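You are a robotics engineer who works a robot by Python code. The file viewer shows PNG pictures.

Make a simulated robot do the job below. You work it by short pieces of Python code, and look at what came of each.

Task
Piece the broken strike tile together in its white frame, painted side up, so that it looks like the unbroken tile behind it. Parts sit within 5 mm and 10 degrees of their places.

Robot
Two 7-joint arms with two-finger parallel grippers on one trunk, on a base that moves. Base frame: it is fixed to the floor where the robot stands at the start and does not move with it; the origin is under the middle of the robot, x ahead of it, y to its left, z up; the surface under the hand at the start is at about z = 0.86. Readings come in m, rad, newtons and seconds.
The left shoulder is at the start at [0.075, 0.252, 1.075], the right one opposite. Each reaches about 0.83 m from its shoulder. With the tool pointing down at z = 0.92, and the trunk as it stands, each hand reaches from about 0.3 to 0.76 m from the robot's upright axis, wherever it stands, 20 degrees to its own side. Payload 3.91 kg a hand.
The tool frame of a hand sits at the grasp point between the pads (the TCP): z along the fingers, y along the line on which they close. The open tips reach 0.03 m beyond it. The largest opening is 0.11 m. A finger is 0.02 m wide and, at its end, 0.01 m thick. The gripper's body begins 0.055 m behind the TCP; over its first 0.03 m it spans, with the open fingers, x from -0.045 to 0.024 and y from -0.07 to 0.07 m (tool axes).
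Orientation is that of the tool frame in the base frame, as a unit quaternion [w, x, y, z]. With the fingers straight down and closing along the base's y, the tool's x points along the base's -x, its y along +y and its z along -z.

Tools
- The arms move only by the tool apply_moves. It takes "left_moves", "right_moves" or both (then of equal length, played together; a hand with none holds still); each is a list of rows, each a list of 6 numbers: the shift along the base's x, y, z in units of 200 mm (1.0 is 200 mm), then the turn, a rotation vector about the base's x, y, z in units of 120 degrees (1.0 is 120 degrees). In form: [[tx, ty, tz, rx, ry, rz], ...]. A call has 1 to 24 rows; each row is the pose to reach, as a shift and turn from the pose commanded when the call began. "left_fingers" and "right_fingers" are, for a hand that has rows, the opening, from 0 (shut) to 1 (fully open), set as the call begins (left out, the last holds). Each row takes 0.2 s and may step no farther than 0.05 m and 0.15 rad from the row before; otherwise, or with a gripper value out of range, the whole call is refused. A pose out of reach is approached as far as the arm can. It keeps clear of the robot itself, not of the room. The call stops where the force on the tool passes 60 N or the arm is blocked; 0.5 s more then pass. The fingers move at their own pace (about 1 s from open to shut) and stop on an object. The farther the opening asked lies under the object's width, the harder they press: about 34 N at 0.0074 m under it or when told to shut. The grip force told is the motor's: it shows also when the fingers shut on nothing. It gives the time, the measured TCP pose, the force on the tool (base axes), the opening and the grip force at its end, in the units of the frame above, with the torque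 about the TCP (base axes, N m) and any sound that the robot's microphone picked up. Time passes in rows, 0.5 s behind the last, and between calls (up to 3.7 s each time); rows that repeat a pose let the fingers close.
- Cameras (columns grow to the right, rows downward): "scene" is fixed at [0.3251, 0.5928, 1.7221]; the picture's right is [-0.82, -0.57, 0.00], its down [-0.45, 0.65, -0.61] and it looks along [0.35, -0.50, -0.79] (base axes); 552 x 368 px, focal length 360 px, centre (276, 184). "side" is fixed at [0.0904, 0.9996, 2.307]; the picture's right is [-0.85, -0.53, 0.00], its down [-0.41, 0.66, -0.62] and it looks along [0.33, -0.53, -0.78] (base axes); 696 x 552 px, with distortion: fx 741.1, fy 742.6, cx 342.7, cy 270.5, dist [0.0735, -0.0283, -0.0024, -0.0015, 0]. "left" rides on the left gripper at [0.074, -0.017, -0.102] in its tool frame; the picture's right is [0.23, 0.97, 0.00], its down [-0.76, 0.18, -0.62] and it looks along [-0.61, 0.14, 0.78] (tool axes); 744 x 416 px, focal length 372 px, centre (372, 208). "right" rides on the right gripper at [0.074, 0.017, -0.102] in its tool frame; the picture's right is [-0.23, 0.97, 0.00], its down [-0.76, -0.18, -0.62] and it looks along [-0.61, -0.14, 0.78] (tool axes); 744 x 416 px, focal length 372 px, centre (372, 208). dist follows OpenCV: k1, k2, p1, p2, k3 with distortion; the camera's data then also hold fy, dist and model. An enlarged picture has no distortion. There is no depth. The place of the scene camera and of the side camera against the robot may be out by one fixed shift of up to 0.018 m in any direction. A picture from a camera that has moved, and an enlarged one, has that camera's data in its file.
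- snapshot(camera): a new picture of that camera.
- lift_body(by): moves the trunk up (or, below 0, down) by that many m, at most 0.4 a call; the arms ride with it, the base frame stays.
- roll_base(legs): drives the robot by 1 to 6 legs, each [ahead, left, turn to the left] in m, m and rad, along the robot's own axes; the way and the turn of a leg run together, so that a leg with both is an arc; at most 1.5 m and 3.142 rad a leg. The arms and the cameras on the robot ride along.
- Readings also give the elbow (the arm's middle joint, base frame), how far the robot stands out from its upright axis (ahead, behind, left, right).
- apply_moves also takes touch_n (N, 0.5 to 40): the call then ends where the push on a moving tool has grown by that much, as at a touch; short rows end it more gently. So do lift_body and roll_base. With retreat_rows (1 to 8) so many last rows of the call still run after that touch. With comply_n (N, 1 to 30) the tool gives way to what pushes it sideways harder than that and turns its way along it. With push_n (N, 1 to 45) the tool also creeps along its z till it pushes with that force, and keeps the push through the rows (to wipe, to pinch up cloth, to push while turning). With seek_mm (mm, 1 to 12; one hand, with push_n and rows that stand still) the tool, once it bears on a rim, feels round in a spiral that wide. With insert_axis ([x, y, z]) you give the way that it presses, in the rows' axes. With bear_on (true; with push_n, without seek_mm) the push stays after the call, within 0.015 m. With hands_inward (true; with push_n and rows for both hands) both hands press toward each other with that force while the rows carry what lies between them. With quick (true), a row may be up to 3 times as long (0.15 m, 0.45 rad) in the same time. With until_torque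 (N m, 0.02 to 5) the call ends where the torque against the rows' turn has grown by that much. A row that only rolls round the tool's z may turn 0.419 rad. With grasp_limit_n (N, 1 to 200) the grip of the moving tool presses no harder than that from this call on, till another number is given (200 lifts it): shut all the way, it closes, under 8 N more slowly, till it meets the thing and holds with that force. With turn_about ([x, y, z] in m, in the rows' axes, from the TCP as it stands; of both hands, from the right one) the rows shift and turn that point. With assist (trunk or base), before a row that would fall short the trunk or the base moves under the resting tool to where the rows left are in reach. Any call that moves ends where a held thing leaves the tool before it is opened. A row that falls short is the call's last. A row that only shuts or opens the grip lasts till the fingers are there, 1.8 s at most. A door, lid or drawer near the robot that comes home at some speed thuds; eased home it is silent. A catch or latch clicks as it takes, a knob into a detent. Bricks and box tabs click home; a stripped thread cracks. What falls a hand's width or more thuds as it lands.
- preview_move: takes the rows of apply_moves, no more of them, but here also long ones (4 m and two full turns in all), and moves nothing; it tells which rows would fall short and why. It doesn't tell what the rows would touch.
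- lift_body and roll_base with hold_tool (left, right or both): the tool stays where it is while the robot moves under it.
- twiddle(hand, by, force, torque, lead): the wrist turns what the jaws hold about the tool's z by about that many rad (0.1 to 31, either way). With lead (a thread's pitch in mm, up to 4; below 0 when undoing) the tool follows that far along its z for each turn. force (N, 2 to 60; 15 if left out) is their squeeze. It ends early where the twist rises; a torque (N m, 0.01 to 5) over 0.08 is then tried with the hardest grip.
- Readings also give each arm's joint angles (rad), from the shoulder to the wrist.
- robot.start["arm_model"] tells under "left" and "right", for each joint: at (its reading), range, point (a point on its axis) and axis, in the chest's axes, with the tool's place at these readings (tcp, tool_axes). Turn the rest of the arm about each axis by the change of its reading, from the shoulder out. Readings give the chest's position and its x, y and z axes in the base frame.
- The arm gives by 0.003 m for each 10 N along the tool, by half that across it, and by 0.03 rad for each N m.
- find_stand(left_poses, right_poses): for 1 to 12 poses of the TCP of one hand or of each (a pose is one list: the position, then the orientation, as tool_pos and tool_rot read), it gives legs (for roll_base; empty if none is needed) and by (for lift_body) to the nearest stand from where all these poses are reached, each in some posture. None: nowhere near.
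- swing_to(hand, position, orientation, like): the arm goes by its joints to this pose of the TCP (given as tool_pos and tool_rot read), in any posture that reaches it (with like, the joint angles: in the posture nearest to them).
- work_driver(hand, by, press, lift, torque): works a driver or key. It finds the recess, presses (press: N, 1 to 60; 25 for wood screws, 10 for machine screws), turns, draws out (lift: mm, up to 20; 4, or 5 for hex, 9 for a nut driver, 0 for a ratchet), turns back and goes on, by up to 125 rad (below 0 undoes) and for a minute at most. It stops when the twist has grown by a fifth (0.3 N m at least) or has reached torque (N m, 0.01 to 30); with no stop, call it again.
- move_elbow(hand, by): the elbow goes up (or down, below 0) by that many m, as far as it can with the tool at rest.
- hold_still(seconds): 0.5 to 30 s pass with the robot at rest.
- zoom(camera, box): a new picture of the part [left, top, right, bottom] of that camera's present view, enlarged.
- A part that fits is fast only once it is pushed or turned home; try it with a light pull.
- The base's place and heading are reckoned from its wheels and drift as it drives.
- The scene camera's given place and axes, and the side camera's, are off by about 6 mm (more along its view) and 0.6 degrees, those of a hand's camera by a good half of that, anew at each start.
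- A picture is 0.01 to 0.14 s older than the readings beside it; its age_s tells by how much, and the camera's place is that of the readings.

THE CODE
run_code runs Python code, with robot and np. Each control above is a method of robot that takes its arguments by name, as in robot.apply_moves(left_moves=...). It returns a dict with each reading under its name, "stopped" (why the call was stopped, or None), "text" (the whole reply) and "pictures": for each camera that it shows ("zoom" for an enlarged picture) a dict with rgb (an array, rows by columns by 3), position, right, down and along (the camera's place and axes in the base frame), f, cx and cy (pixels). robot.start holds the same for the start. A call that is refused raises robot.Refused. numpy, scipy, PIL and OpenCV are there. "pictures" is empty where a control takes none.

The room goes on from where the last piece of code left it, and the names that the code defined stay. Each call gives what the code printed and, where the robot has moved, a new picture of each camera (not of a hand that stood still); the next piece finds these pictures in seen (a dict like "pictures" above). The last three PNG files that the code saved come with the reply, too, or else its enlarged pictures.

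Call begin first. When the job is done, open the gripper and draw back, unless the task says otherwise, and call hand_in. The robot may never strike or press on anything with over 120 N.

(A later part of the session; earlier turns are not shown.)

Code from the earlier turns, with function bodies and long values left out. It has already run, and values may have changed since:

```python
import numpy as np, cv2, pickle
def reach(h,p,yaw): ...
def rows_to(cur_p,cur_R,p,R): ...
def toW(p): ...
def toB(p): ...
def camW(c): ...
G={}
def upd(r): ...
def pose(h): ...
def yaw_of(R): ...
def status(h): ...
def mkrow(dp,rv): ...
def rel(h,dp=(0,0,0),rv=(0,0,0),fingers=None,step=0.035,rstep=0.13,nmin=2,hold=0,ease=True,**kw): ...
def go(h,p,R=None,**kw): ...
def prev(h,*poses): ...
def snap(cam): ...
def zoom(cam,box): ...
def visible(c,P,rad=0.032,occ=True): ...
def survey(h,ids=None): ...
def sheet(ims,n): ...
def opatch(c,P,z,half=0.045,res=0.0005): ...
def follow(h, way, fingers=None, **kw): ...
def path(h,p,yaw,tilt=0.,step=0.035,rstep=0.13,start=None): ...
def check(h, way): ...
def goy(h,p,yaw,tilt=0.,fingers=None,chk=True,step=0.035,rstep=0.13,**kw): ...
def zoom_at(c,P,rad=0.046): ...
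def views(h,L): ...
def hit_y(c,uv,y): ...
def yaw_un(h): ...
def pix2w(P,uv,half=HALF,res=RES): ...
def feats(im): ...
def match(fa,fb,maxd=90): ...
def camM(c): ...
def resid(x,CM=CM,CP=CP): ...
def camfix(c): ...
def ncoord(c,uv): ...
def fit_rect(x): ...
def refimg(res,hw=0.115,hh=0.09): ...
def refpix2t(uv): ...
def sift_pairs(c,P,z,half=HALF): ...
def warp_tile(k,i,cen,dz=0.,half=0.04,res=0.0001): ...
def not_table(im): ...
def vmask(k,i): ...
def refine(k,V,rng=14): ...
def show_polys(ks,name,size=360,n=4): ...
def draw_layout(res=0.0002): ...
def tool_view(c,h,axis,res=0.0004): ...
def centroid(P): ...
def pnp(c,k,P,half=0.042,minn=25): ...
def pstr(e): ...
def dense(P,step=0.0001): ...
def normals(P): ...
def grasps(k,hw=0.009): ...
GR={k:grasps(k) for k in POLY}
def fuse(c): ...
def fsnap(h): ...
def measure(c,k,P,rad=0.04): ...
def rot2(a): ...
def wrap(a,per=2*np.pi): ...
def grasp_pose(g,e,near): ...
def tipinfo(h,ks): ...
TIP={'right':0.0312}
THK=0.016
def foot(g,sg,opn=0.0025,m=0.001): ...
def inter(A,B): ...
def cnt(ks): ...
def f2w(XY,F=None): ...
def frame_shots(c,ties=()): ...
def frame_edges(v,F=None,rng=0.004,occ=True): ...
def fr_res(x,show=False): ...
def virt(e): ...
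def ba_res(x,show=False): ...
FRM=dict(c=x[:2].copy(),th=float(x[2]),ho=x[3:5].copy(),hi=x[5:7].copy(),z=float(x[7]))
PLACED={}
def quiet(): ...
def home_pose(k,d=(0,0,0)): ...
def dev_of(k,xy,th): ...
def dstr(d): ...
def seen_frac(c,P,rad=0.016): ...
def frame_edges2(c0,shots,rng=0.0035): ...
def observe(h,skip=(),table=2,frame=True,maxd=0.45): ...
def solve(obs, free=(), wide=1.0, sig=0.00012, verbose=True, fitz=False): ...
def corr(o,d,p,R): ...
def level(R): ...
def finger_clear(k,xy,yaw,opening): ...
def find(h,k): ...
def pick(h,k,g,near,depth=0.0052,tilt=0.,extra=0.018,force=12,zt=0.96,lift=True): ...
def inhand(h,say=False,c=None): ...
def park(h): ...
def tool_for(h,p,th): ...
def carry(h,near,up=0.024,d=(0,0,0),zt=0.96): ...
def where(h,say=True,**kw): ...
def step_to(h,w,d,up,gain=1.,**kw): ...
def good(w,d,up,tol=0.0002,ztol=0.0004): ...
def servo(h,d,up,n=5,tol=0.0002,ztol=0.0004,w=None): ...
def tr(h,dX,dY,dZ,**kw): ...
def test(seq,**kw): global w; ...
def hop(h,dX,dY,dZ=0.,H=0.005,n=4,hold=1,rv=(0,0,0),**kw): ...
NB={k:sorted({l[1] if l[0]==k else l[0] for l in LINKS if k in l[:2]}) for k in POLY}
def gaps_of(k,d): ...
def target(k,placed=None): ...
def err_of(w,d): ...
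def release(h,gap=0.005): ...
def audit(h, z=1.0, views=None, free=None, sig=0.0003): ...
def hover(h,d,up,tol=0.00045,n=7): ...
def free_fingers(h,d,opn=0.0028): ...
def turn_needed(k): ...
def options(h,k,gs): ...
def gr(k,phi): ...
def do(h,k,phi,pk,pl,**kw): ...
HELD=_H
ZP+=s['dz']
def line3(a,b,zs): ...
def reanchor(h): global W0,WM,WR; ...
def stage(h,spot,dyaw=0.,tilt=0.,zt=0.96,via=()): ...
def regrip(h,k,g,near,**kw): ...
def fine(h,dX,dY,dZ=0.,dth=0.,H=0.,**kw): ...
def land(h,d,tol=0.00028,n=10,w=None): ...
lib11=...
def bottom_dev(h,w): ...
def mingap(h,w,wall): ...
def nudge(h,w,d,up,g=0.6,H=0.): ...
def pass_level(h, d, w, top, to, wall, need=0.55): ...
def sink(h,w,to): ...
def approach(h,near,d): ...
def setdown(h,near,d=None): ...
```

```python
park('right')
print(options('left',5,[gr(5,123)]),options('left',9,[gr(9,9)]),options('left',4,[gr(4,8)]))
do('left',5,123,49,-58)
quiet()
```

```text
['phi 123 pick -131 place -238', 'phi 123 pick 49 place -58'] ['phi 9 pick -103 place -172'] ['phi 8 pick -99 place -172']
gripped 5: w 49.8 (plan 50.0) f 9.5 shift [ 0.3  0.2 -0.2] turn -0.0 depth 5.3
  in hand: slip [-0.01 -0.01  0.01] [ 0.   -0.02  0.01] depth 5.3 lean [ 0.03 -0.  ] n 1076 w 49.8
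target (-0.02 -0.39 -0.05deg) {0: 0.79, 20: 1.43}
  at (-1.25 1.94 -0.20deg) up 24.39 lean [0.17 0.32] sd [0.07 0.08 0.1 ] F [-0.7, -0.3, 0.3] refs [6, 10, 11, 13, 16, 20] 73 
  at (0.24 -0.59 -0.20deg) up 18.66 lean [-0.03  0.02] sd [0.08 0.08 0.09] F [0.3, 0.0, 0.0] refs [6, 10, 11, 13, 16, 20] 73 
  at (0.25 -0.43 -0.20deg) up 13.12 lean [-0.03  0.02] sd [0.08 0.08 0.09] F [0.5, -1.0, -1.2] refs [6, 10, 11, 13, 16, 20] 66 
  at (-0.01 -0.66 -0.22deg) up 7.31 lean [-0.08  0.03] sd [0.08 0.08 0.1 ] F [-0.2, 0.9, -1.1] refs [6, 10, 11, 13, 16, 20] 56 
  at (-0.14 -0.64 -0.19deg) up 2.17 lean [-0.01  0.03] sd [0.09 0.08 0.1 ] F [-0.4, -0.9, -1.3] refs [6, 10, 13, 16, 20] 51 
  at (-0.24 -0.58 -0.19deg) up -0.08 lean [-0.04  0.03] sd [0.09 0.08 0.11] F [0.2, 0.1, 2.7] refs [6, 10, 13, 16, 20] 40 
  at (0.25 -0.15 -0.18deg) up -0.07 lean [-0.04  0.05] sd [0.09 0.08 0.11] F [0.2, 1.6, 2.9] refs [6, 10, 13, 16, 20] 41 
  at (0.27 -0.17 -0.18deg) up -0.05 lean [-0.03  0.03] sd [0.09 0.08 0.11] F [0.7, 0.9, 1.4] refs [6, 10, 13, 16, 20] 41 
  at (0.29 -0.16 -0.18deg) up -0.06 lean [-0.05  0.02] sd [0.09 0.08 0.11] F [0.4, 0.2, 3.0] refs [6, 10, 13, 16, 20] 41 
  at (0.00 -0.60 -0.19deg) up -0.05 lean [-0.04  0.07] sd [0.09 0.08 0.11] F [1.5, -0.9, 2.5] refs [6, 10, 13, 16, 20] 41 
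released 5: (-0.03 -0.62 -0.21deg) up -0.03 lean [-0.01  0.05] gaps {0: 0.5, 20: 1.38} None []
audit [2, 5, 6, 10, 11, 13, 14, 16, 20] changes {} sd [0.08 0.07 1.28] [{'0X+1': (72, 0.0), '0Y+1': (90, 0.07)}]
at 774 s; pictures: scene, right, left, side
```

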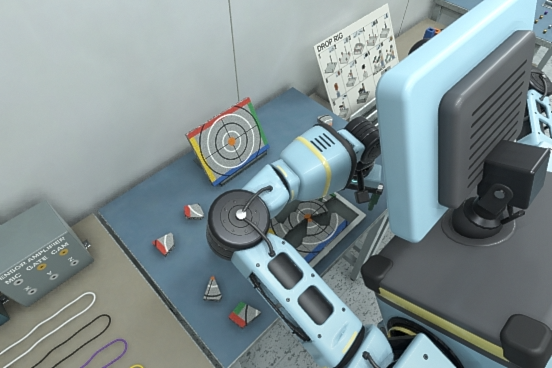

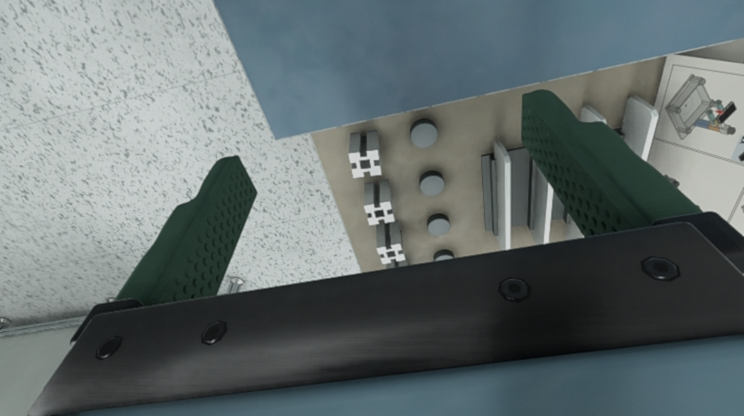

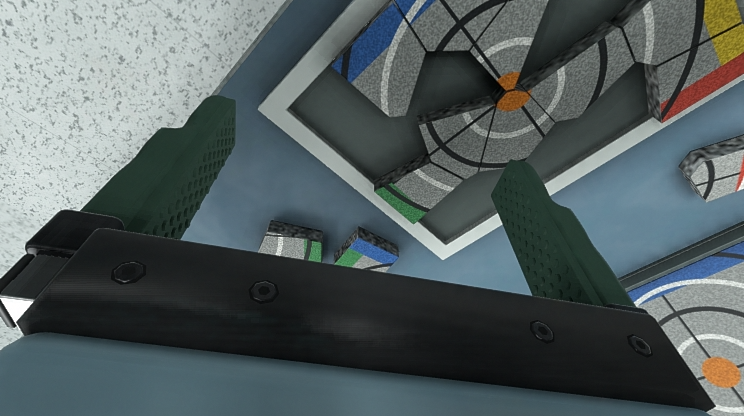

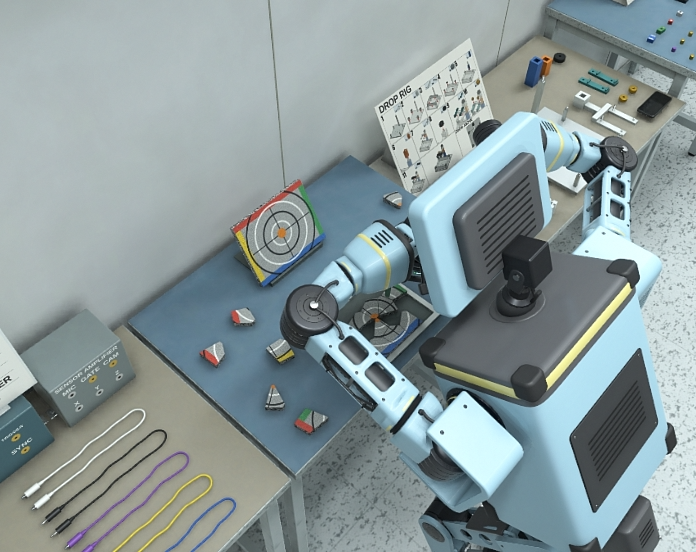

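```python
do('left',9,9,-103,-172)
do('left',4,8,-99,-172)
quiet()
```

```text
gripped 9: w 42.1 (plan 42.4) f 10.3 shift [ 0.2 -0.7 -0.2] turn 0.6 depth 5.4
  in hand: slip [-0.    0.    0.01] [-0.02 -0.01 -0.01] depth 5.3 lean [0.02 0.05] n 813 w 42.1
target (-0.11 0.27 -0.11deg) {6: 1.06, 0: 0.9, 10: 1.67}
  at (2.04 0.40 -0.07deg) up 24.77 lean [0.16 0.21] sd [0.07 0.07 0.08] F [0.7, -0.8, -0.9] refs [2, 6, 10, 13, 14, 16] 58 
  at (-0.27 0.39 -0.07deg) up 18.52 lean [-0.11 -0.13] sd [0.07 0.07 0.08] F [0.6, 0.0, -1.7] refs [2, 6, 10, 13, 14, 16] 48 
  at (-0.39 0.71 -0.05deg) up 12.69 lean [-0.11 -0.13] sd [0.08 0.07 0.08] F [-0.1, 0.6, -1.1] refs [2, 6, 10, 13, 14] 49 
  at (-0.42 0.77 -0.04deg) up 7.77 lean [-0.03 -0.12] sd [0.07 0.07 0.08] F [0.5, -0.1, 0.0] refs [2, 6, 10, 13, 14] 58 
  at (0.25 0.17 -0.03deg) up 7.30 lean [-0.05 -0.11] sd [0.08 0.07 0.08] F [0.4, 0.5, -0.4] refs [2, 6, 10, 13, 14] 49 
  at (-0.63 0.00 -0.03deg) up 1.39 lean [-0.05 -0.12] sd [0.08 0.06 0.08] F [0.1, -0.8, -0.5] refs [2, 6, 10, 13, 14] 49 
  at (-0.05 0.64 -0.04deg) up 0.08 lean [-0.04 -0.05] sd [0.08 0.06 0.08] F [0.6, 0.0, 1.3] refs [2, 6, 10, 13, 14] 49 
  at (-0.11 0.58 -0.01deg) up 0.06 lean [-0.02 -0.03] sd [0.08 0.06 0.08] F [0.2, -0.9, 2.1] refs [2, 6, 10, 13, 14] 49 
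  at (-0.49 0.02 0.01deg) up 0.05 lean [-0.05 -0.01] sd [0.08 0.06 0.08] F [0.0, -0.5, 2.8] refs [2, 6, 10, 13, 14] 48 
  at (-0.50 -0.03 -0.01deg) up 0.05 lean [ 0.02 -0.03] sd [0.08 0.06 0.08] F [0.3, -0.2, 3.3] refs [2, 6, 10, 13, 14] 48 
  at (0.09 0.61 -0.01deg) up 0.11 lean [-0.01 -0.07] sd [0.08 0.06 0.08] F [-0.6, 1.0, 0.1] refs [2, 6, 10, 13, 14] 49 
  at (0.33 -0.57 0.02deg) up 0.03 lean [ 0.01 -0.01] sd [0.08 0.06 0.07] F [1.1, 0.0, 2.5] refs [2, 6, 10, 13, 14] 57 
  at (0.20 -0.46 -0.02deg) up 0.02 lean [0.08 0.02] sd [0.08 0.06 0.07] F [-0.3, -1.1, 3.3] refs [2, 6, 10, 13, 14] 57 
  at (0.13 0.43 0.01deg) up -0.00 lean [ 0.11 -0.01] sd [0.08 0.06 0.08] F [-1.0, -0.4, 3.4] refs [2, 6, 10, 13, 14] 49 
released 9: (0.14 0.42 -0.02deg) up -0.01 lean [0.11 0.03] gaps {6: 1.08, 0: 0.77, 10: 1.93} None []
audit [2, 5, 6, 9, 10, 11, 13, 14, 16, 17, 18, 20] changes {2: '(-0.37 -0.48 0.06deg)>(-0.53 -0.43 0.05deg)', 14: '(-0.52 0.01 -0.06deg)>(-0.72 0.09 -0.09deg)'} sd [0.1  0.06 1.33] [{'0X-1': (23, -0.07), '0X+1': (44, -0.03)}]
gripped 4: w 53.2 (plan 53.6) f 10.1 shift [ 0.  -0.8 -0.1] turn 0.1 depth 4.9
  in hand: slip [-0.01  0.01  0.01] [-0.01 -0.01 -0.01] depth 4.9 lean [-0.19 -0.33] n 1153 w 53.2
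target (-0.45 -0.25 -0.04deg) {2: 1.0, 17: 1.56, 18: 1.04, 0: 0.74}
  at (-0.05 0.17 -0.28deg) up 25.54 lean [-0.5   0.26] sd [0.07 0.04 0.07] F [-0.1, -0.3, -0.2] refs [2, 5, 6, 9, 10, 11, 13, 16, 17, 18] 41 
  at (-0.38 0.27 -0.28deg) up 18.86 lean [-0.13 -0.08] sd [0.06 0.04 0.07] F [0.1, 0.1, -0.7] refs [2, 5, 6, 9, 10, 11, 13, 16, 17, 18] 40 
  at (-0.85 0.03 -0.26deg) up 18.25 lean [-0.11 -0.09] sd [0.06 0.04 0.07] F [0.0, -0.6, -1.0] refs [2, 5, 6, 9, 10, 11, 13, 16, 17, 18] 38 
  at (-0.91 0.26 -0.26deg) up 12.46 lean [-0.13 -0.09] sd [0.06 0.04 0.07] F [-0.5, -0.1, -0.4] refs [2, 5, 6, 9, 10, 11, 13, 16, 17, 18] 27 
  at (-1.06 0.48 -0.26deg) up 7.44 lean [-0.12 -0.11] sd [0.06 0.04 0.06] F [-0.5, 0.4, -0.3] refs [2, 5, 6, 9, 10, 11, 13, 16, 17, 18] 26 
  at (-0.34 -0.15 -0.25deg) up 7.02 lean [-0.12 -0.09] sd [0.06 0.04 0.06] F [0.6, -0.2, -1.0] refs [2, 5, 6, 9, 10, 11, 13, 16, 17, 18] 26 
  at (-0.42 -0.21 -0.25deg) up 2.09 lean [-0.12 -0.11] sd [0.06 0.04 0.06] F [-0.6, -0.9, -1.8] refs [2, 5, 6, 9, 10, 11, 13, 16, 17, 18] 24 
  at (-0.43 -0.04 -0.24deg) up 0.15 lean [-0.26 -0.  ] sd [0.06 0.04 0.06] F [0.0, -0.1, 3.1] refs [2, 5, 6, 9, 10, 11, 13, 16, 17, 18] 24 
released 4: (-0.44 -0.07 -0.23deg) up 0.10 lean [-0.23  0.12] gaps {2: 0.76, 17: 1.64, 18: 1.26, 0: 0.68} None []
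audit [2, 4, 5, 6, 9, 10, 11, 13, 16, 17, 18, 20] changes {20: '(-0.21 -0.53 0.04deg)>(-0.26 -0.36 0.05deg)'} sd [0.06 0.06 1.33] [{'0X-1': (30, 0.01), '0X+1': (40, 0.01), '0Y-1': (79, 0.01)}]
at 846 s; pictures: scene, left, side
```

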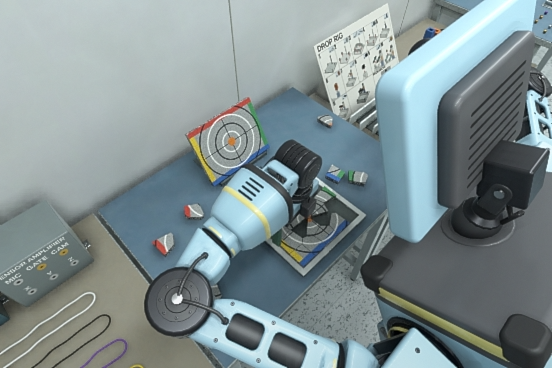

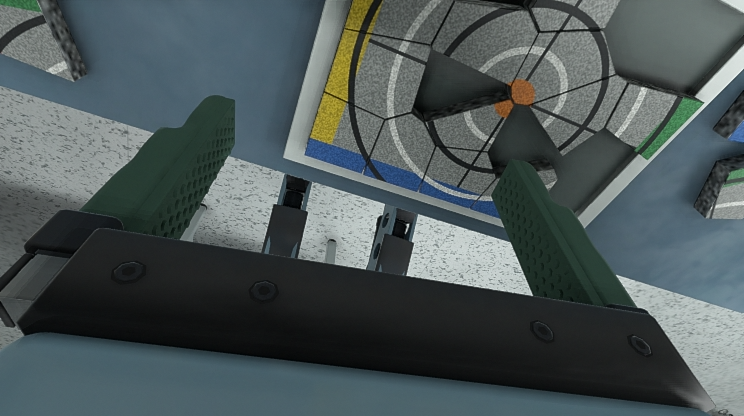

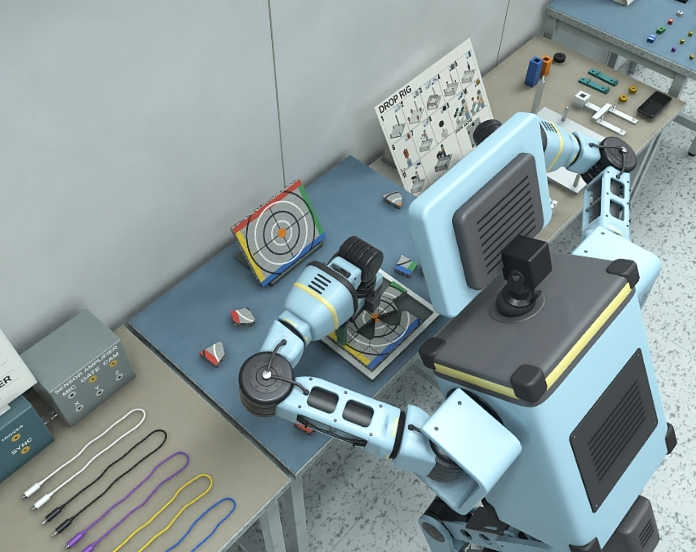

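```python
lib12=r'''
def tip_clear(h,w):
    a=G[h+'_gripper_width']/2
    return min((w['pt']+w['Rt'].apply([x,sg*y,TIP[h]]))[2] for x in(-.009,.009) for sg in(1,-1) for y in(a,a+.012))-ZP
def lower_in(h,near,d=None):
    k=HELD[h]['k']; d=target(k) if d is None else np.asarray(d,float); print('target',dstr(d),gaps_of(k,d))
    w=approach(h,near,d); w=sink(h,w,0.0075)
    if 0 in NB[k]:
        for i in range(6):
            if mingap(h,w,True)>0.5-0.03*i: break
            nudge(h,w,d,0.0075,g=0.55); w=where(h)
    for i in range(9):
        tc=tip_clear(h,w); g=gaps_of(k,bottom_dev(h,w)); print('   tips clear %.2f'%(tc*1000),g)
        if 0.0002<tc<0.0011+0.00005*i and min(g.values())>0.45-0.035*i and np.abs(level(w['R'])).max()<0.9: return w
        e=d-bottom_dev(h,w); gg=0.5 if min(g.values())<0.7 else 0.
        r=hop(h,e[0]*gg,e[1]*gg,(0.0007-tc)*0.8,H=0,n=3,hold=2,touch_n=4); w=where(h)
    raise RuntimeError('not ready to let go')
def let_in(h):
    release(h,gap=0.004)
'''
open('lib12.py','w').write(lib12); exec(lib12)
for k in (3,7,8,1): print(k,options('left',k,GR[k][:2]))
pick('left',3,gr(3,-172),np.radians(41),depth=0.0039); quiet()
```

```text
3 ['phi -172 pick -138 place -173', 'phi -172 pick 42 place 7', 'phi 88 pick -58 place -93']
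7 ['phi -75 pick -18 place -76', 'phi 165 pick -137 place -195', 'phi 165 pick 43 place -15']
8 ['phi -124 pick -211 place 56', 'phi -124 pick -31 place -124', 'phi 90 pick 3 place -91']
1 ['phi -81 pick 18 place -82', 'phi 165 pick -96 place -196']
gripped 3: w 54.6 (plan 55.4) f 9.8 shift [ 0.3 -0.3 -0.1] turn 0.2 depth 4.3
  in hand: slip [ 0.01 -0.   -0.01] [0.01 0.02 0.  ] depth 4.4 lean [0.15 0.13] n 546 w 54.6
at 863 s; pictures: scene, left, side
```

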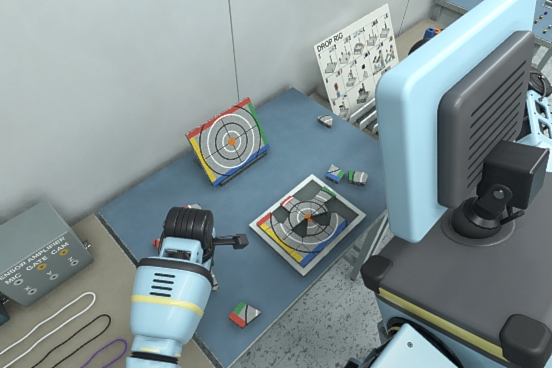

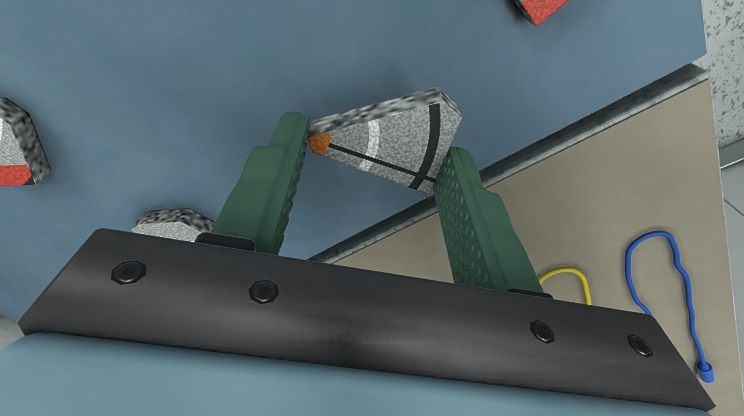

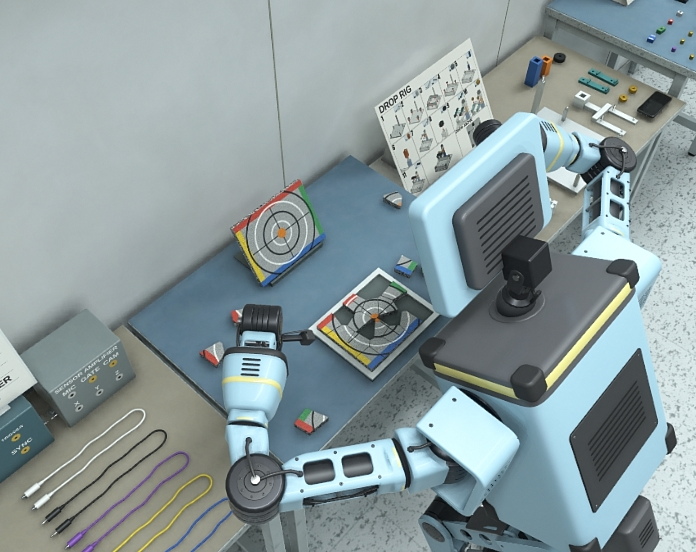

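```python
w=lower_in('left',np.radians(7)); print(status('left')); quiet()
```

```text
target (-0.40 -0.26 -0.16deg) {10: 1.21, 6: 1.26, 16: 1.22, 17: 1.46, 4: 1.17}
  at (-2.15 -0.69 -0.48deg) up 24.78 lean [0.17 0.33] sd [0.05 0.04 0.05] F [0.5, -0.2, 0.0] refs [2, 4, 6, 9, 10, 11, 13, 14, 16, 17, 18] 106 
  at (-0.20 0.29 0.00deg) up 17.01 lean [-0.21  0.04] sd [0.05 0.04 0.05] F [-0.7, 0.0, -0.7] refs [2, 4, 6, 9, 10, 11, 13, 14, 16, 17, 18] 85 
  at (-0.07 0.35 0.02deg) up 12.60 lean [-0.2   0.01] sd [0.05 0.04 0.05] F [0.5, 0.4, -0.2] refs [2, 4, 6, 9, 10, 11, 13, 14, 16, 17, 18] 78 
  at (-0.03 0.46 0.03deg) up 8.22 lean [-0.22  0.01] sd [0.05 0.04 0.05] F [-0.1, 0.6, -1.8] refs [2, 4, 6, 9, 10, 11, 13, 14, 16, 17, 18] 55 
   tips clear 3.61 {10: 0.52, 6: 0.5, 16: 1.69, 17: 2.28, 4: 1.58}
  at (-0.77 -0.13 0.02deg) up 5.60 lean [-0.22  0.02] sd [0.05 0.04 0.05] F [-0.1, 0.6, -0.6] refs [2, 4, 6, 9, 10, 11, 13, 14, 16, 17, 18] 49 
   tips clear 1.03 {10: 1.14, 6: 1.44, 16: 1.67, 17: 1.5, 4: 0.77}
left p=[0.4076 0.0343 0.9164] yaw=7.9 z=[0.011 0.006] F=[-0.1, 0.6, -0.6] w=0.0546 gf=9.7 q=[ 2.11  0.37 -1.6   1.91  1.58 -1.55  1.68] elb=[0.37 0.34 1.11] stop=None
at 872 s; pictures: scene, left, side
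```

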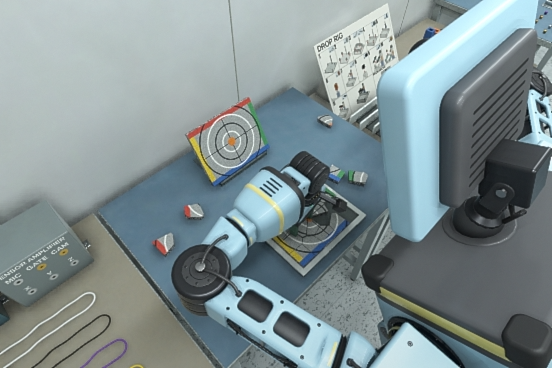

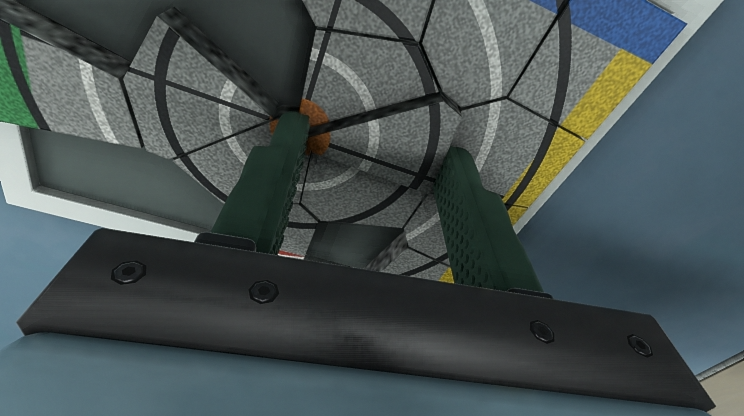

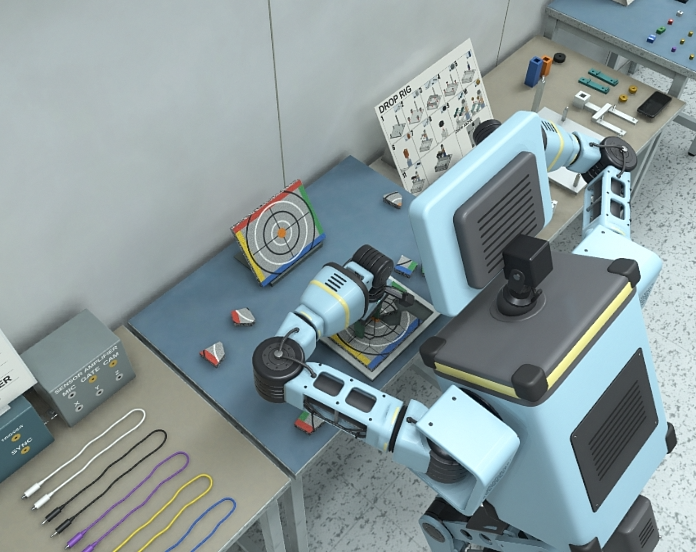

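```python
let_in('left'); audit('left'); quiet()
```

```text
released 3: (-0.48 -0.01 -0.00deg) up -0.16 lean [0.1  0.01] gaps {10: 1.03, 6: 1.16, 16: 1.56, 17: 1.67, 4: 1.07} None []
audit [2, 3, 4, 6, 9, 10, 11, 13, 14, 16, 17, 18] changes {} sd [0.06 0.05 1.31] [{'0X-1': (60, -0.02), '0X+1': (12, -0.07), '0Y+1': (83, 0.02)}]
at 876 s; pictures: scene, left, side
```

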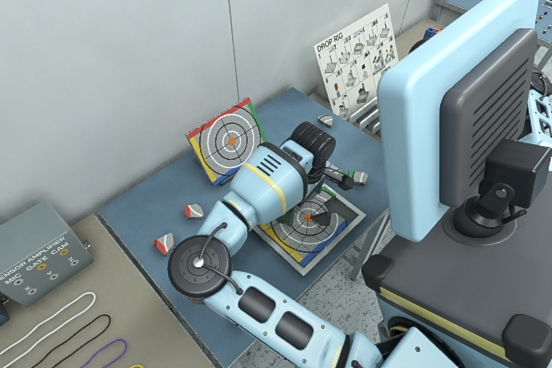

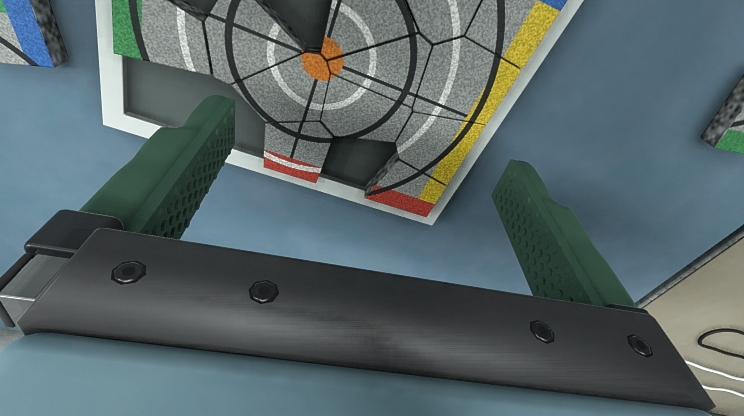

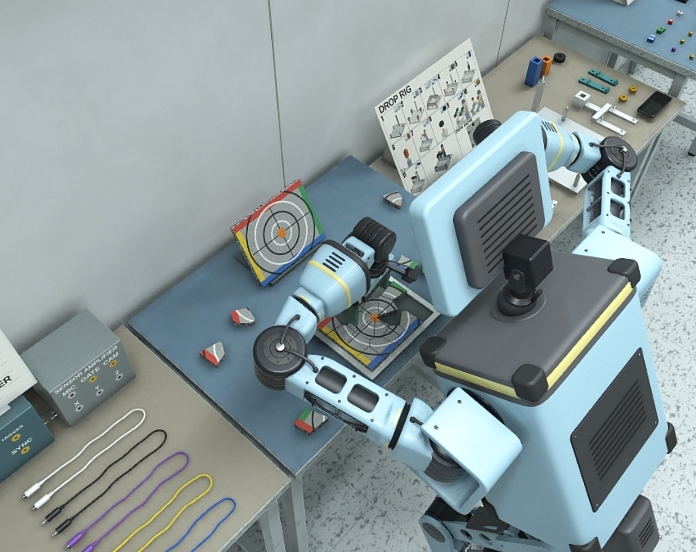

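```python
def pocket(h,k,phi,pk,pl,depth=0.0036):
    pick(h,k,gr(k,phi),np.radians(pk),depth=depth); w=lower_in(h,np.radians(pl)); let_in(h); audit(h)
pocket('left',7,-75,-18,-76); quiet()
```

```text
gripped 7: w 47.0 (plan 47.4) f 9.8 shift [ 0.2 -0.3 -0.7] turn -0.2 depth 4.2
  in hand: slip [ 0. -0.  0.] [ 0. -0. -0.] depth 4.2 lean [ 0.08 -0.01] n 1084 w 47.0
target (-0.20 0.05 -0.03deg) {2: 1.72, 0: 1.15, 9: 1.49, 10: 1.46, 14: 1.59}
  at (-0.68 0.62 -0.13deg) up 24.64 lean [0.37 0.27] sd [0.04 0.06 0.06] F [0.2, -0.3, -1.1] refs [2, 3, 5, 6, 9, 10, 13, 14, 16, 17, 20] 44 
  at (-0.43 0.09 -0.14deg) up 17.65 lean [ 0.06 -0.08] sd [0.04 0.06 0.06] F [0.1, -1.3, -1.5] refs [2, 3, 5, 6, 9, 10, 13, 14, 16, 17, 20] 40 
  at (-0.51 0.22 -0.13deg) up 12.94 lean [ 0.06 -0.06] sd [0.04 0.06 0.06] F [-1.0, 0.0, -0.3] refs [2, 3, 5, 6, 9, 10, 13, 14, 16, 17, 20] 40 
  at (-0.47 0.34 -0.13deg) up 7.83 lean [ 0.06 -0.05] sd [0.04 0.06 0.05] F [-0.1, 0.7, -0.7] refs [2, 3, 5, 6, 9, 10, 13, 14, 16, 17, 20] 49 
   tips clear 3.41 {2: 1.64, 0: 0.84, 9: 1.72, 10: 1.78, 14: 1.26}
  at (-0.88 -0.02 -0.14deg) up 5.06 lean [ 0.06 -0.06] sd [0.04 0.06 0.05] F [0.2, 0.3, -0.1] refs [2, 3, 5, 6, 9, 10, 13, 14, 16, 17, 20] 32 
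   tips clear 0.64 {2: 1.09, 0: 1.2, 9: 2.14, 10: 1.54, 14: 0.95}
released 7: (-0.81 0.03 -0.14deg) up 0.21 lean [ 0.02 -0.02] gaps {2: 1.19, 0: 1.13, 9: 2.06, 10: 1.57, 14: 1.01} None []
audit [3, 5, 6, 7, 9, 10, 11, 13, 14, 16, 20] changes {3: '(-0.51 -0.16 -0.05deg)>(-0.44 -0.00 -0.02deg)', 6: '(-0.55 0.06 -0.50deg)>(-0.52 0.24 -0.47deg)', 7: '(-0.81 0.03 -0.14deg)>(-0.67 0.20 -0.13deg)', 10: '(-0.27 -0.25 -0.00deg)>(-0.24 -0.09 0.01deg)', 11: '(0.41 0.05 -0.06deg)>(0.39 0.22 -0.01deg)', 13: '(-0.37 0.23 -0.52deg)>(-0.33 0.40 -0.50deg)', 14: '(-0.63 0.07 -0.09deg)>(-0.66 0.23 -0.08deg)', 16: '(-0.30 -0.40 0.01deg)>(-0.21 -0.22 0.06deg)'} sd [0.04 0.09 1.21] [{'0X+1': (20, -0.05), '0Y-1': (43, 0.01), '0Y+1': (95, -0.01)}]
at 901 s; pictures: scene, left, side
```

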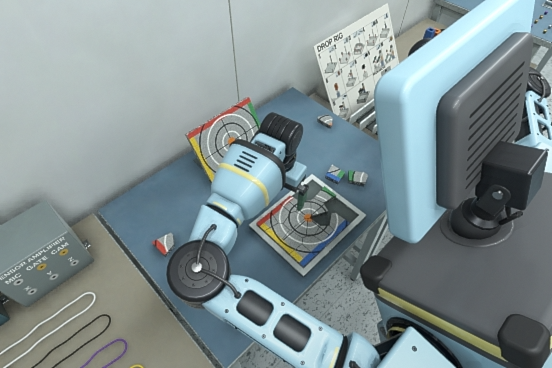

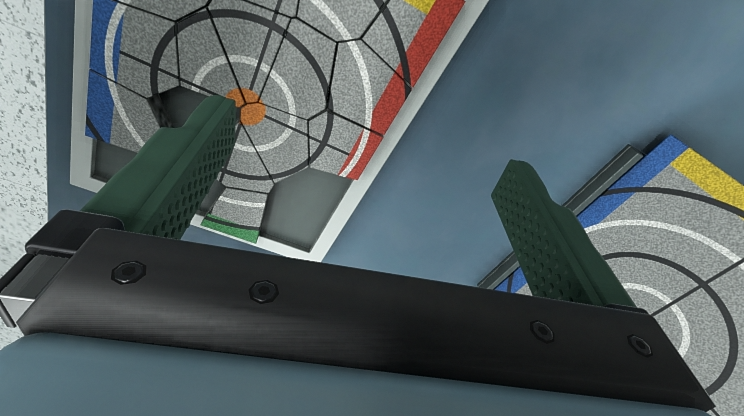

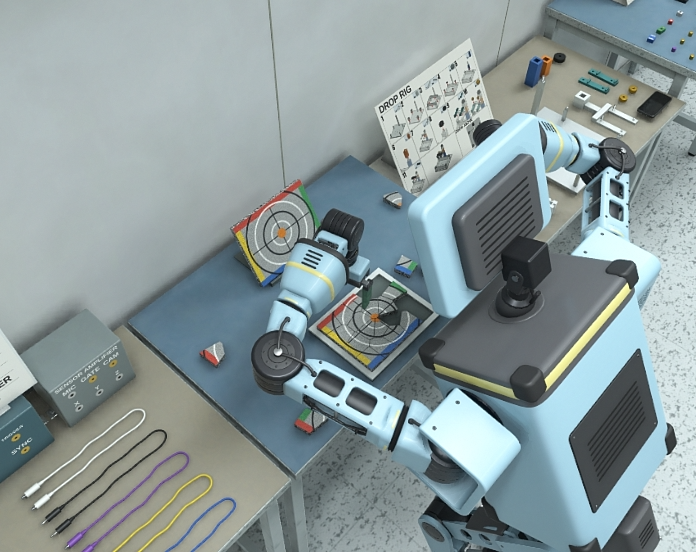

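```python
pocket('left',8,-124,-31,-124); quiet()
```

```text
gripped 8: w 52.9 (plan 53.6) f 9.9 shift [-0.3 -0.6 -0.5] turn 0.3 depth 4.3
  in hand: slip [-0.02 -0.    0.01] [-0.   -0.03 -0.01] depth 4.3 lean [0.38 0.2 ] n 1027 w 52.9
target (0.22 0.39 0.04deg) {6: 1.68, 0: 0.8, 13: 1.26, 9: 1.29}
  at (0.19 0.41 -0.09deg) up 25.81 lean [0.02 0.2 ] sd [0.04 0.08 0.09] F [1.0, 0.2, -1.1] refs [5, 6, 9, 11, 13, 16, 20] 68 
  at (0.58 0.59 -0.09deg) up 17.31 lean [0.02 0.23] sd [0.04 0.07 0.08] F [-0.5, -0.4, -0.9] refs [5, 6, 9, 11, 13, 16, 20] 59 
  at (1.04 0.38 -0.10deg) up 12.99 lean [0.01 0.21] sd [0.04 0.07 0.08] F [0.7, -0.6, -1.3] refs [3, 5, 6, 9, 11, 13, 16, 20] 57 
  at (1.08 0.54 -0.10deg) up 7.96 lean [0.02 0.2 ] sd [0.04 0.07 0.08] F [0.7, 0.5, -0.8] refs [3, 5, 6, 9, 11, 13, 16, 20] 38 
   tips clear 3.56 {6: 2.32, 0: 0.62, 13: 1.49, 9: 2.19}
  at (0.42 -0.08 -0.10deg) up 5.11 lean [0.04 0.21] sd [0.04 0.07 0.08] F [-0.1, -1.2, -0.8] refs [3, 5, 6, 9, 11, 13, 16, 20] 36 
   tips clear 0.74 {6: 1.43, 0: 1.24, 13: 0.8, 9: 1.44}
released 8: (0.27 -0.10 -0.20deg) up 0.00 lean [ 0.17 -0.28] gaps {6: 1.34, 0: 1.21, 13: 0.75, 9: 1.25} None []
audit [5, 6, 8, 11, 13, 16, 20] changes {11: '(0.39 0.22 -0.01deg)>(0.56 0.06 -0.06deg)'} sd [0.06 0.07 1.44] [{'0X+1': (89, -0.0), '0Y-1': (37, 0.15), '0Y+1': (31, 0.06)}]
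at 927 s; pictures: scene, left, side
```

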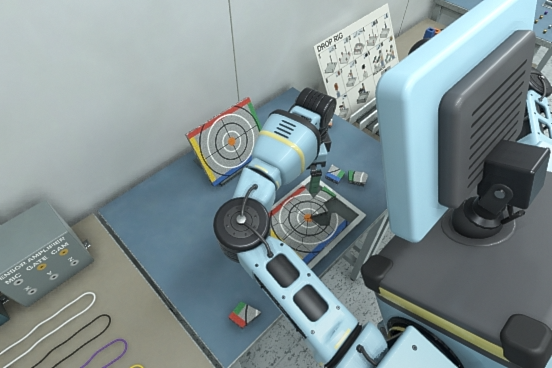

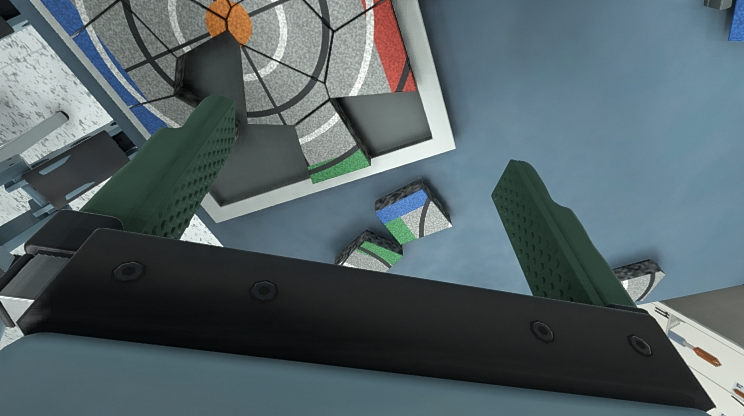

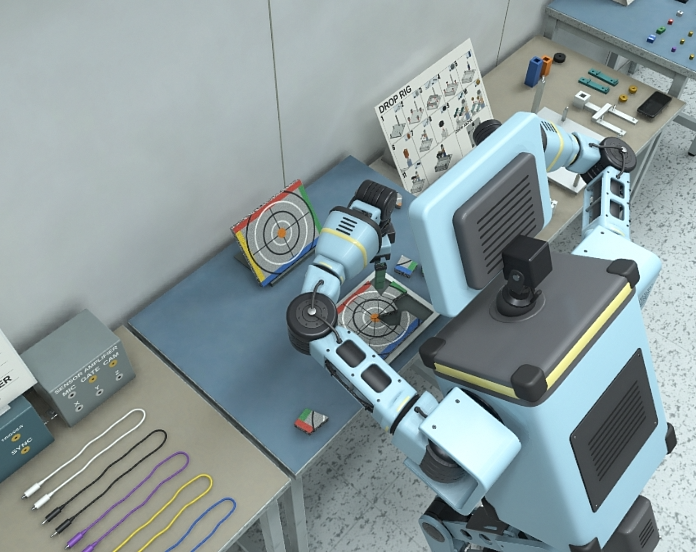

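```python
pocket('left',1,-81,18,-82); quiet()
```

```text
gripped 1: w 48.1 (plan 49.1) f 10.2 shift [-0.2 -0.   0.1] turn -0.1 depth 3.2
  in hand: slip [-0.01 -0.    0.  ] [0.01 0.01 0.  ] depth 3.2 lean [-0.06  0.13] n 1154 w 48.1
target (0.34 0.05 -0.03deg) {0: 0.85, 11: 1.21, 8: 1.02}
  at (0.40 0.00 -0.29deg) up 24.56 lean [ 0.08 -0.52] sd [0.07 0.09 0.09] F [-0.4, 0.1, -0.5] refs [8, 11, 13] 86 
  at (-0.39 -0.37 -0.32deg) up 18.33 lean [0.06 0.2 ] sd [0.07 0.09 0.09] F [0.2, -0.7, -0.8] refs [8, 11, 13] 78 
  at (0.38 0.35 -0.33deg) up 18.01 lean [0.08 0.2 ] sd [0.07 0.09 0.09] F [0.2, 0.1, -0.8] refs [8, 11, 13] 79 
  at (0.16 0.42 -0.32deg) up 11.77 lean [0.09 0.18] sd [0.06 0.09 0.09] F [0.7, -0.1, -1.3] refs [8, 11, 13] 78 
  at (0.17 0.48 -0.33deg) up 8.29 lean [0.1  0.19] sd [0.06 0.08 0.08] F [0.0, -0.5, -1.6] refs [8, 11, 13] 79 
   tips clear 4.75 {0: 0.65, 11: 1.56, 8: 0.7}
  at (0.73 0.10 -0.34deg) up 4.85 lean [0.08 0.22] sd [0.06 0.09 0.08] F [0.0, 0.7, -1.1] refs [8, 11, 13] 77 
   tips clear 1.32 {0: 0.29, 11: 1.11, 8: 1.34}
  at (-0.13 -0.50 -0.30deg) up 4.70 lean [0.06 0.18] sd [0.06 0.08 0.08] F [0.5, 0.3, -1.1] refs [8, 11, 13] 78 
   tips clear 1.20 {0: 1.17, 11: 0.65, 8: 0.69}
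released 1: (-0.13 -0.44 -0.26deg) up 0.00 lean [ 0.03 -0.01] gaps {0: 1.22, 11: 0.74, 8: 0.66} None []
audit [1, 8, 11] changes {} sd [0.06 0.05 1.19] [{'0X+1': (88, 0.01), '0Y-1': (3, 0.15), '0Y+1': (34, 0.01)}]
at 959 s; pictures: scene, left, side
```

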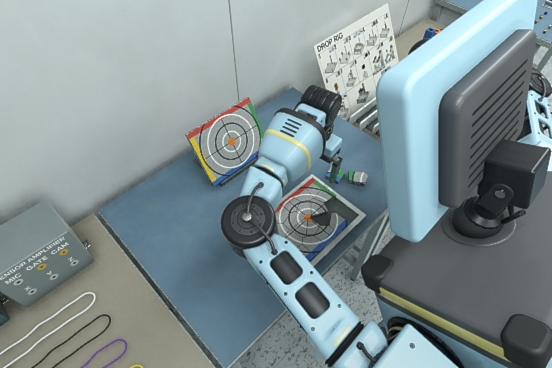

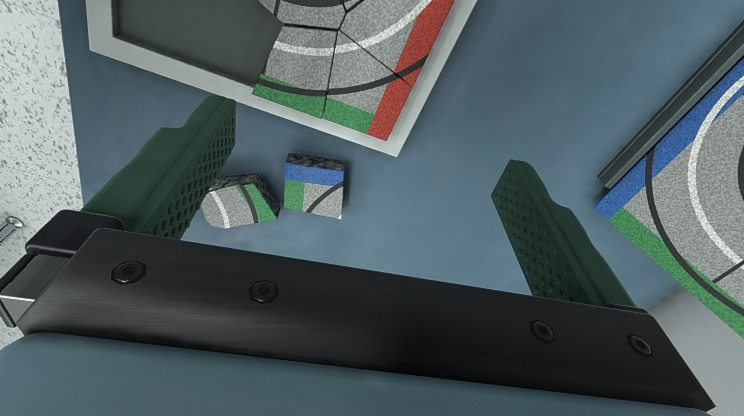

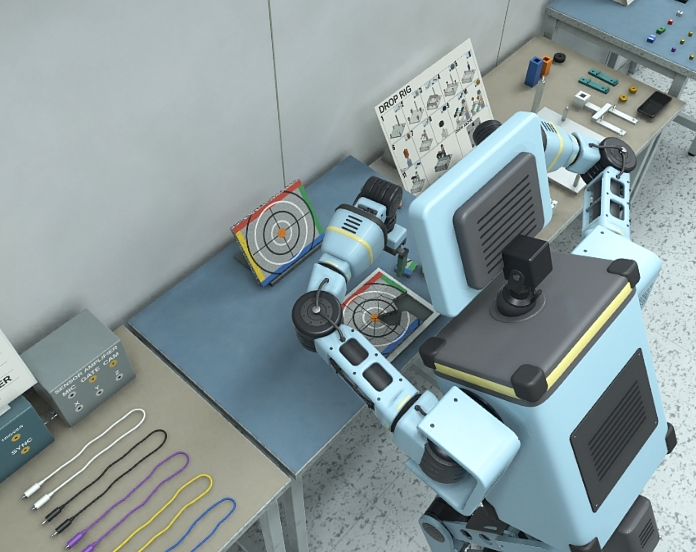

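```python
park('left')
print(options('right',12,[gr(12,84),gr(12,-90)]),options('right',19,GR[19][:3]),options('right',15,GR[15][:3]))
pick('right',12,gr(12,84),np.radians(-174),extra=0.014); setdown('right',np.radians(-97)); audit('right'); quiet()
```

```text
['phi 84 pick -174 place -97', 'phi -90 pick -168 place -91'] ['phi 0 pick -230 place -1', 'phi 0 pick -50 place -181'] ['phi -176 pick -235 place 3', 'phi -176 pick -55 place -177', 'phi -57 pick -116 place -238', 'phi 63 pick 4 place -117']
gripped 12: w 44.4 (plan 44.9) f 9.9 shift [ 0.  -0.7 -0.6] turn -0.0 depth 5.8
  in hand: slip [-0.    0.01 -0.03] [-0.02 -0.   -0.  ] depth 5.8 lean [-0.24 -0.05] n 899 w 44.4
target (0.10 -0.25 -0.06deg) {5: 1.23, 0: 0.92}
  at (0.32 -0.12 -0.15deg) up 26.27 lean [ 0.21 -0.08] sd [0.07 0.1  0.1 ] F [-0.3, -0.5, -1.2] refs [1, 5, 11] 81 
  at (0.69 0.07 -0.12deg) up 18.01 lean [ 0.2  -0.09] sd [0.06 0.1  0.09] F [-0.4, 0.3, -0.8] refs [1, 5, 11] 83 
  at (0.33 -0.15 -0.13deg) up 12.47 lean [ 0.21 -0.09] sd [0.06 0.09 0.09] F [-0.5, 0.1, -1.7] refs [1, 5, 11] 83 
  at (0.53 0.07 -0.15deg) up 7.44 lean [ 0.21 -0.09] sd [0.06 0.1  0.09] F [-0.2, 0.8, 0.3] refs [1, 5, 11] 75 
  at (0.71 0.44 -0.13deg) up 1.86 lean [ 0.21 -0.1 ] sd [0.06 0.08 0.08] F [-0.3, 1.3, -0.5] refs [1, 5, 11] 73 
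  at (0.03 -0.33 -0.13deg) up 0.21 lean [ 0.12 -0.12] sd [0.05 0.08 0.08] F [0.7, 0.6, -0.1] refs [1, 5, 11] 72 
released 12: (-0.02 -0.36 -0.19deg) up 0.17 lean [-0.04 -0.26] gaps {5: 1.16, 0: 0.77} None []
audit [1, 5, 11, 12] changes {1: '(-0.06 -0.40 -0.23deg)>(-0.04 -0.22 -0.23deg)', 11: '(0.59 0.08 -0.01deg)>(0.58 0.23 -0.04deg)', 12: '(-0.02 -0.36 -0.19deg)>(0.21 -0.33 -0.14deg)'} sd [0.08 0.06 1.49] [{'0X+1': (88, -0.0), '0Y-1': (29, 0.01)}]
at 991 s; pictures: scene, right, left, side
```

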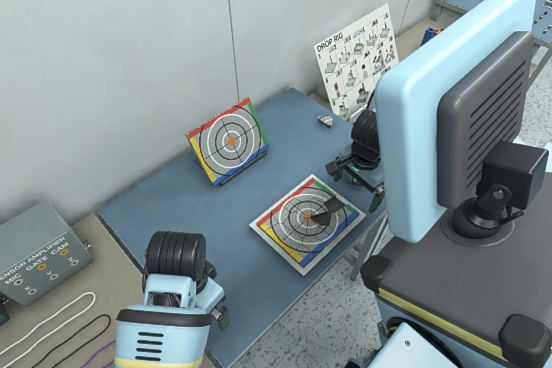

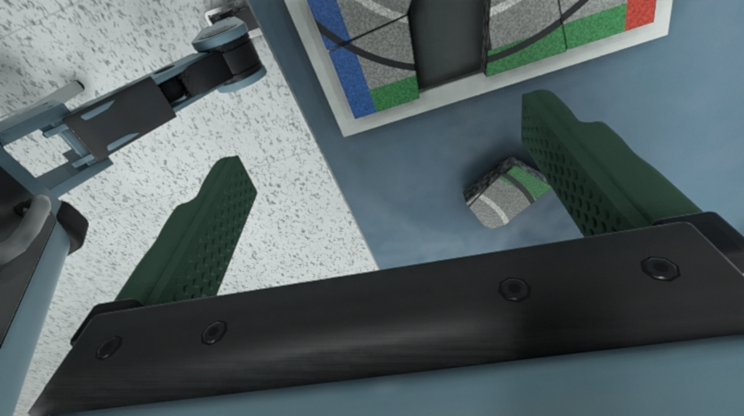

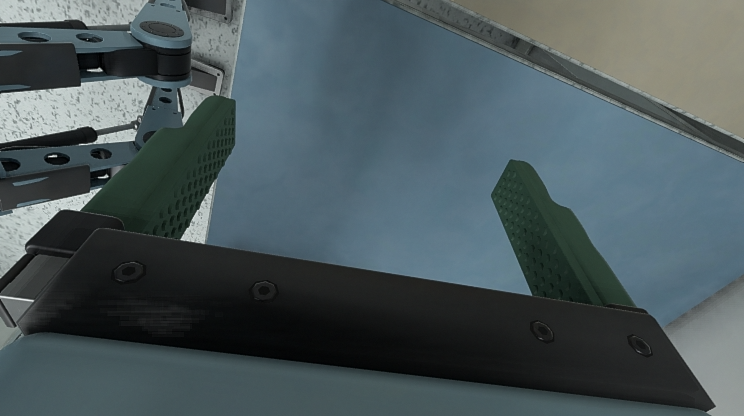

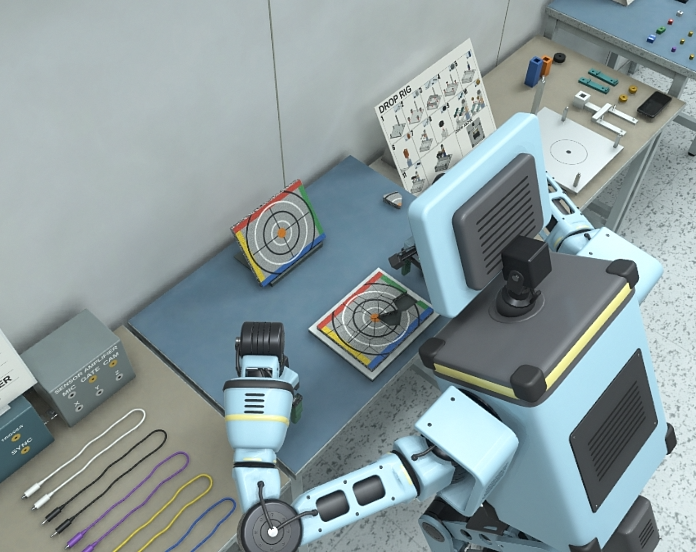

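```python
pocket('right',19,0,-230,-1); quiet()
```

```text
gripped 19: w 54.7 (plan 55.3) f 9.8 shift [ 0.1 -0.4 -0.2] turn -0.1 depth 3.8
  in hand: slip [-0.01 -0.    0.02] [ 0.01 -0.02  0.  ] depth 3.8 lean [-0.16  0.3 ] n 906 w 54.7
target (0.24 0.03 -0.09deg) {5: 1.84, 11: 1.44, 12: 1.53, 13: 1.64, 0: 0.94}
  at (0.48 0.28 -0.08deg) up 25.75 lean [ 0.67 -0.26] sd [0.06 0.04 0.06] F [0.2, -0.5, -0.8] refs [1, 2, 3, 5, 6, 7, 8, 9, 10, 11, 12, 13, 14, 16, 20] 32 
  at (0.40 0.14 -0.06deg) up 17.49 lean [-0.14 -0.29] sd [0.06 0.04 0.06] F [-1.2, 0.8, -0.6] refs [1, 3, 5, 6, 7, 8, 9, 10, 11, 12, 13, 16, 20] 37 
  at (0.39 0.27 -0.08deg) up 12.31 lean [-0.13 -0.26] sd [0.06 0.04 0.06] F [-0.3, 0.2, -1.0] refs [1, 3, 5, 6, 7, 10, 11, 12, 13, 16, 20] 33 
  at (0.74 -0.13 -0.08deg) up 7.82 lean [-0.1  -0.27] sd [0.06 0.04 0.06] F [-0.2, -0.1, -0.9] refs [3, 5, 6, 7, 10, 11, 12, 13, 16, 20] 36 
  at (0.60 -0.03 -0.08deg) up 7.36 lean [-0.11 -0.27] sd [0.06 0.04 0.06] F [0.9, 0.1, -0.4] refs [3, 5, 6, 7, 10, 11, 12, 13, 16, 20] 36 
   tips clear 3.43 {5: 2.0, 11: 1.43, 12: 1.51, 13: 1.96, 0: 0.62}
  at (0.37 0.53 -0.10deg) up 4.57 lean [-0.12 -0.28] sd [0.06 0.04 0.06] F [-0.3, 0.2, -2.3] refs [3, 5, 6, 10, 11, 12, 13, 16, 20] 35 
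   tips clear 0.63 {5: 2.32, 11: 0.91, 12: 2.05, 13: 1.55, 0: 0.84}
released 19: (0.30 0.76 -0.05deg) up 0.09 lean [0.28 0.05] gaps {5: 2.46, 11: 0.73, 12: 2.24, 13: 1.43, 0: 0.88} None []
audit [1, 2, 3, 4, 5, 6, 8, 9, 10, 11, 12, 13, 14, 16, 19] changes {1: '(-0.04 -0.22 -0.23deg)>(-0.12 -0.42 -0.26deg)', 3: '(-0.44 -0.00 -0.02deg)>(-0.37 -0.16 -0.05deg)', 9: '(0.07 0.61 0.00deg)>(0.24 0.48 -0.03deg)', 10: '(-0.24 -0.09 0.01deg)>(-0.15 -0.24 -0.00deg)', 11: '(0.58 0.23 -0.04deg)>(0.51 0.08 -0.05deg)', 14: '(-0.66 0.23 -0.08deg)>(-0.50 0.08 -0.11deg)'} sd [0.08 0.06 1.44] [{'0X-1': (21, -0.02), '0X+1': (42, -0.01), '0Y+1': (41, 0.13)}]
at 1025 s; pictures: scene, right, side
```

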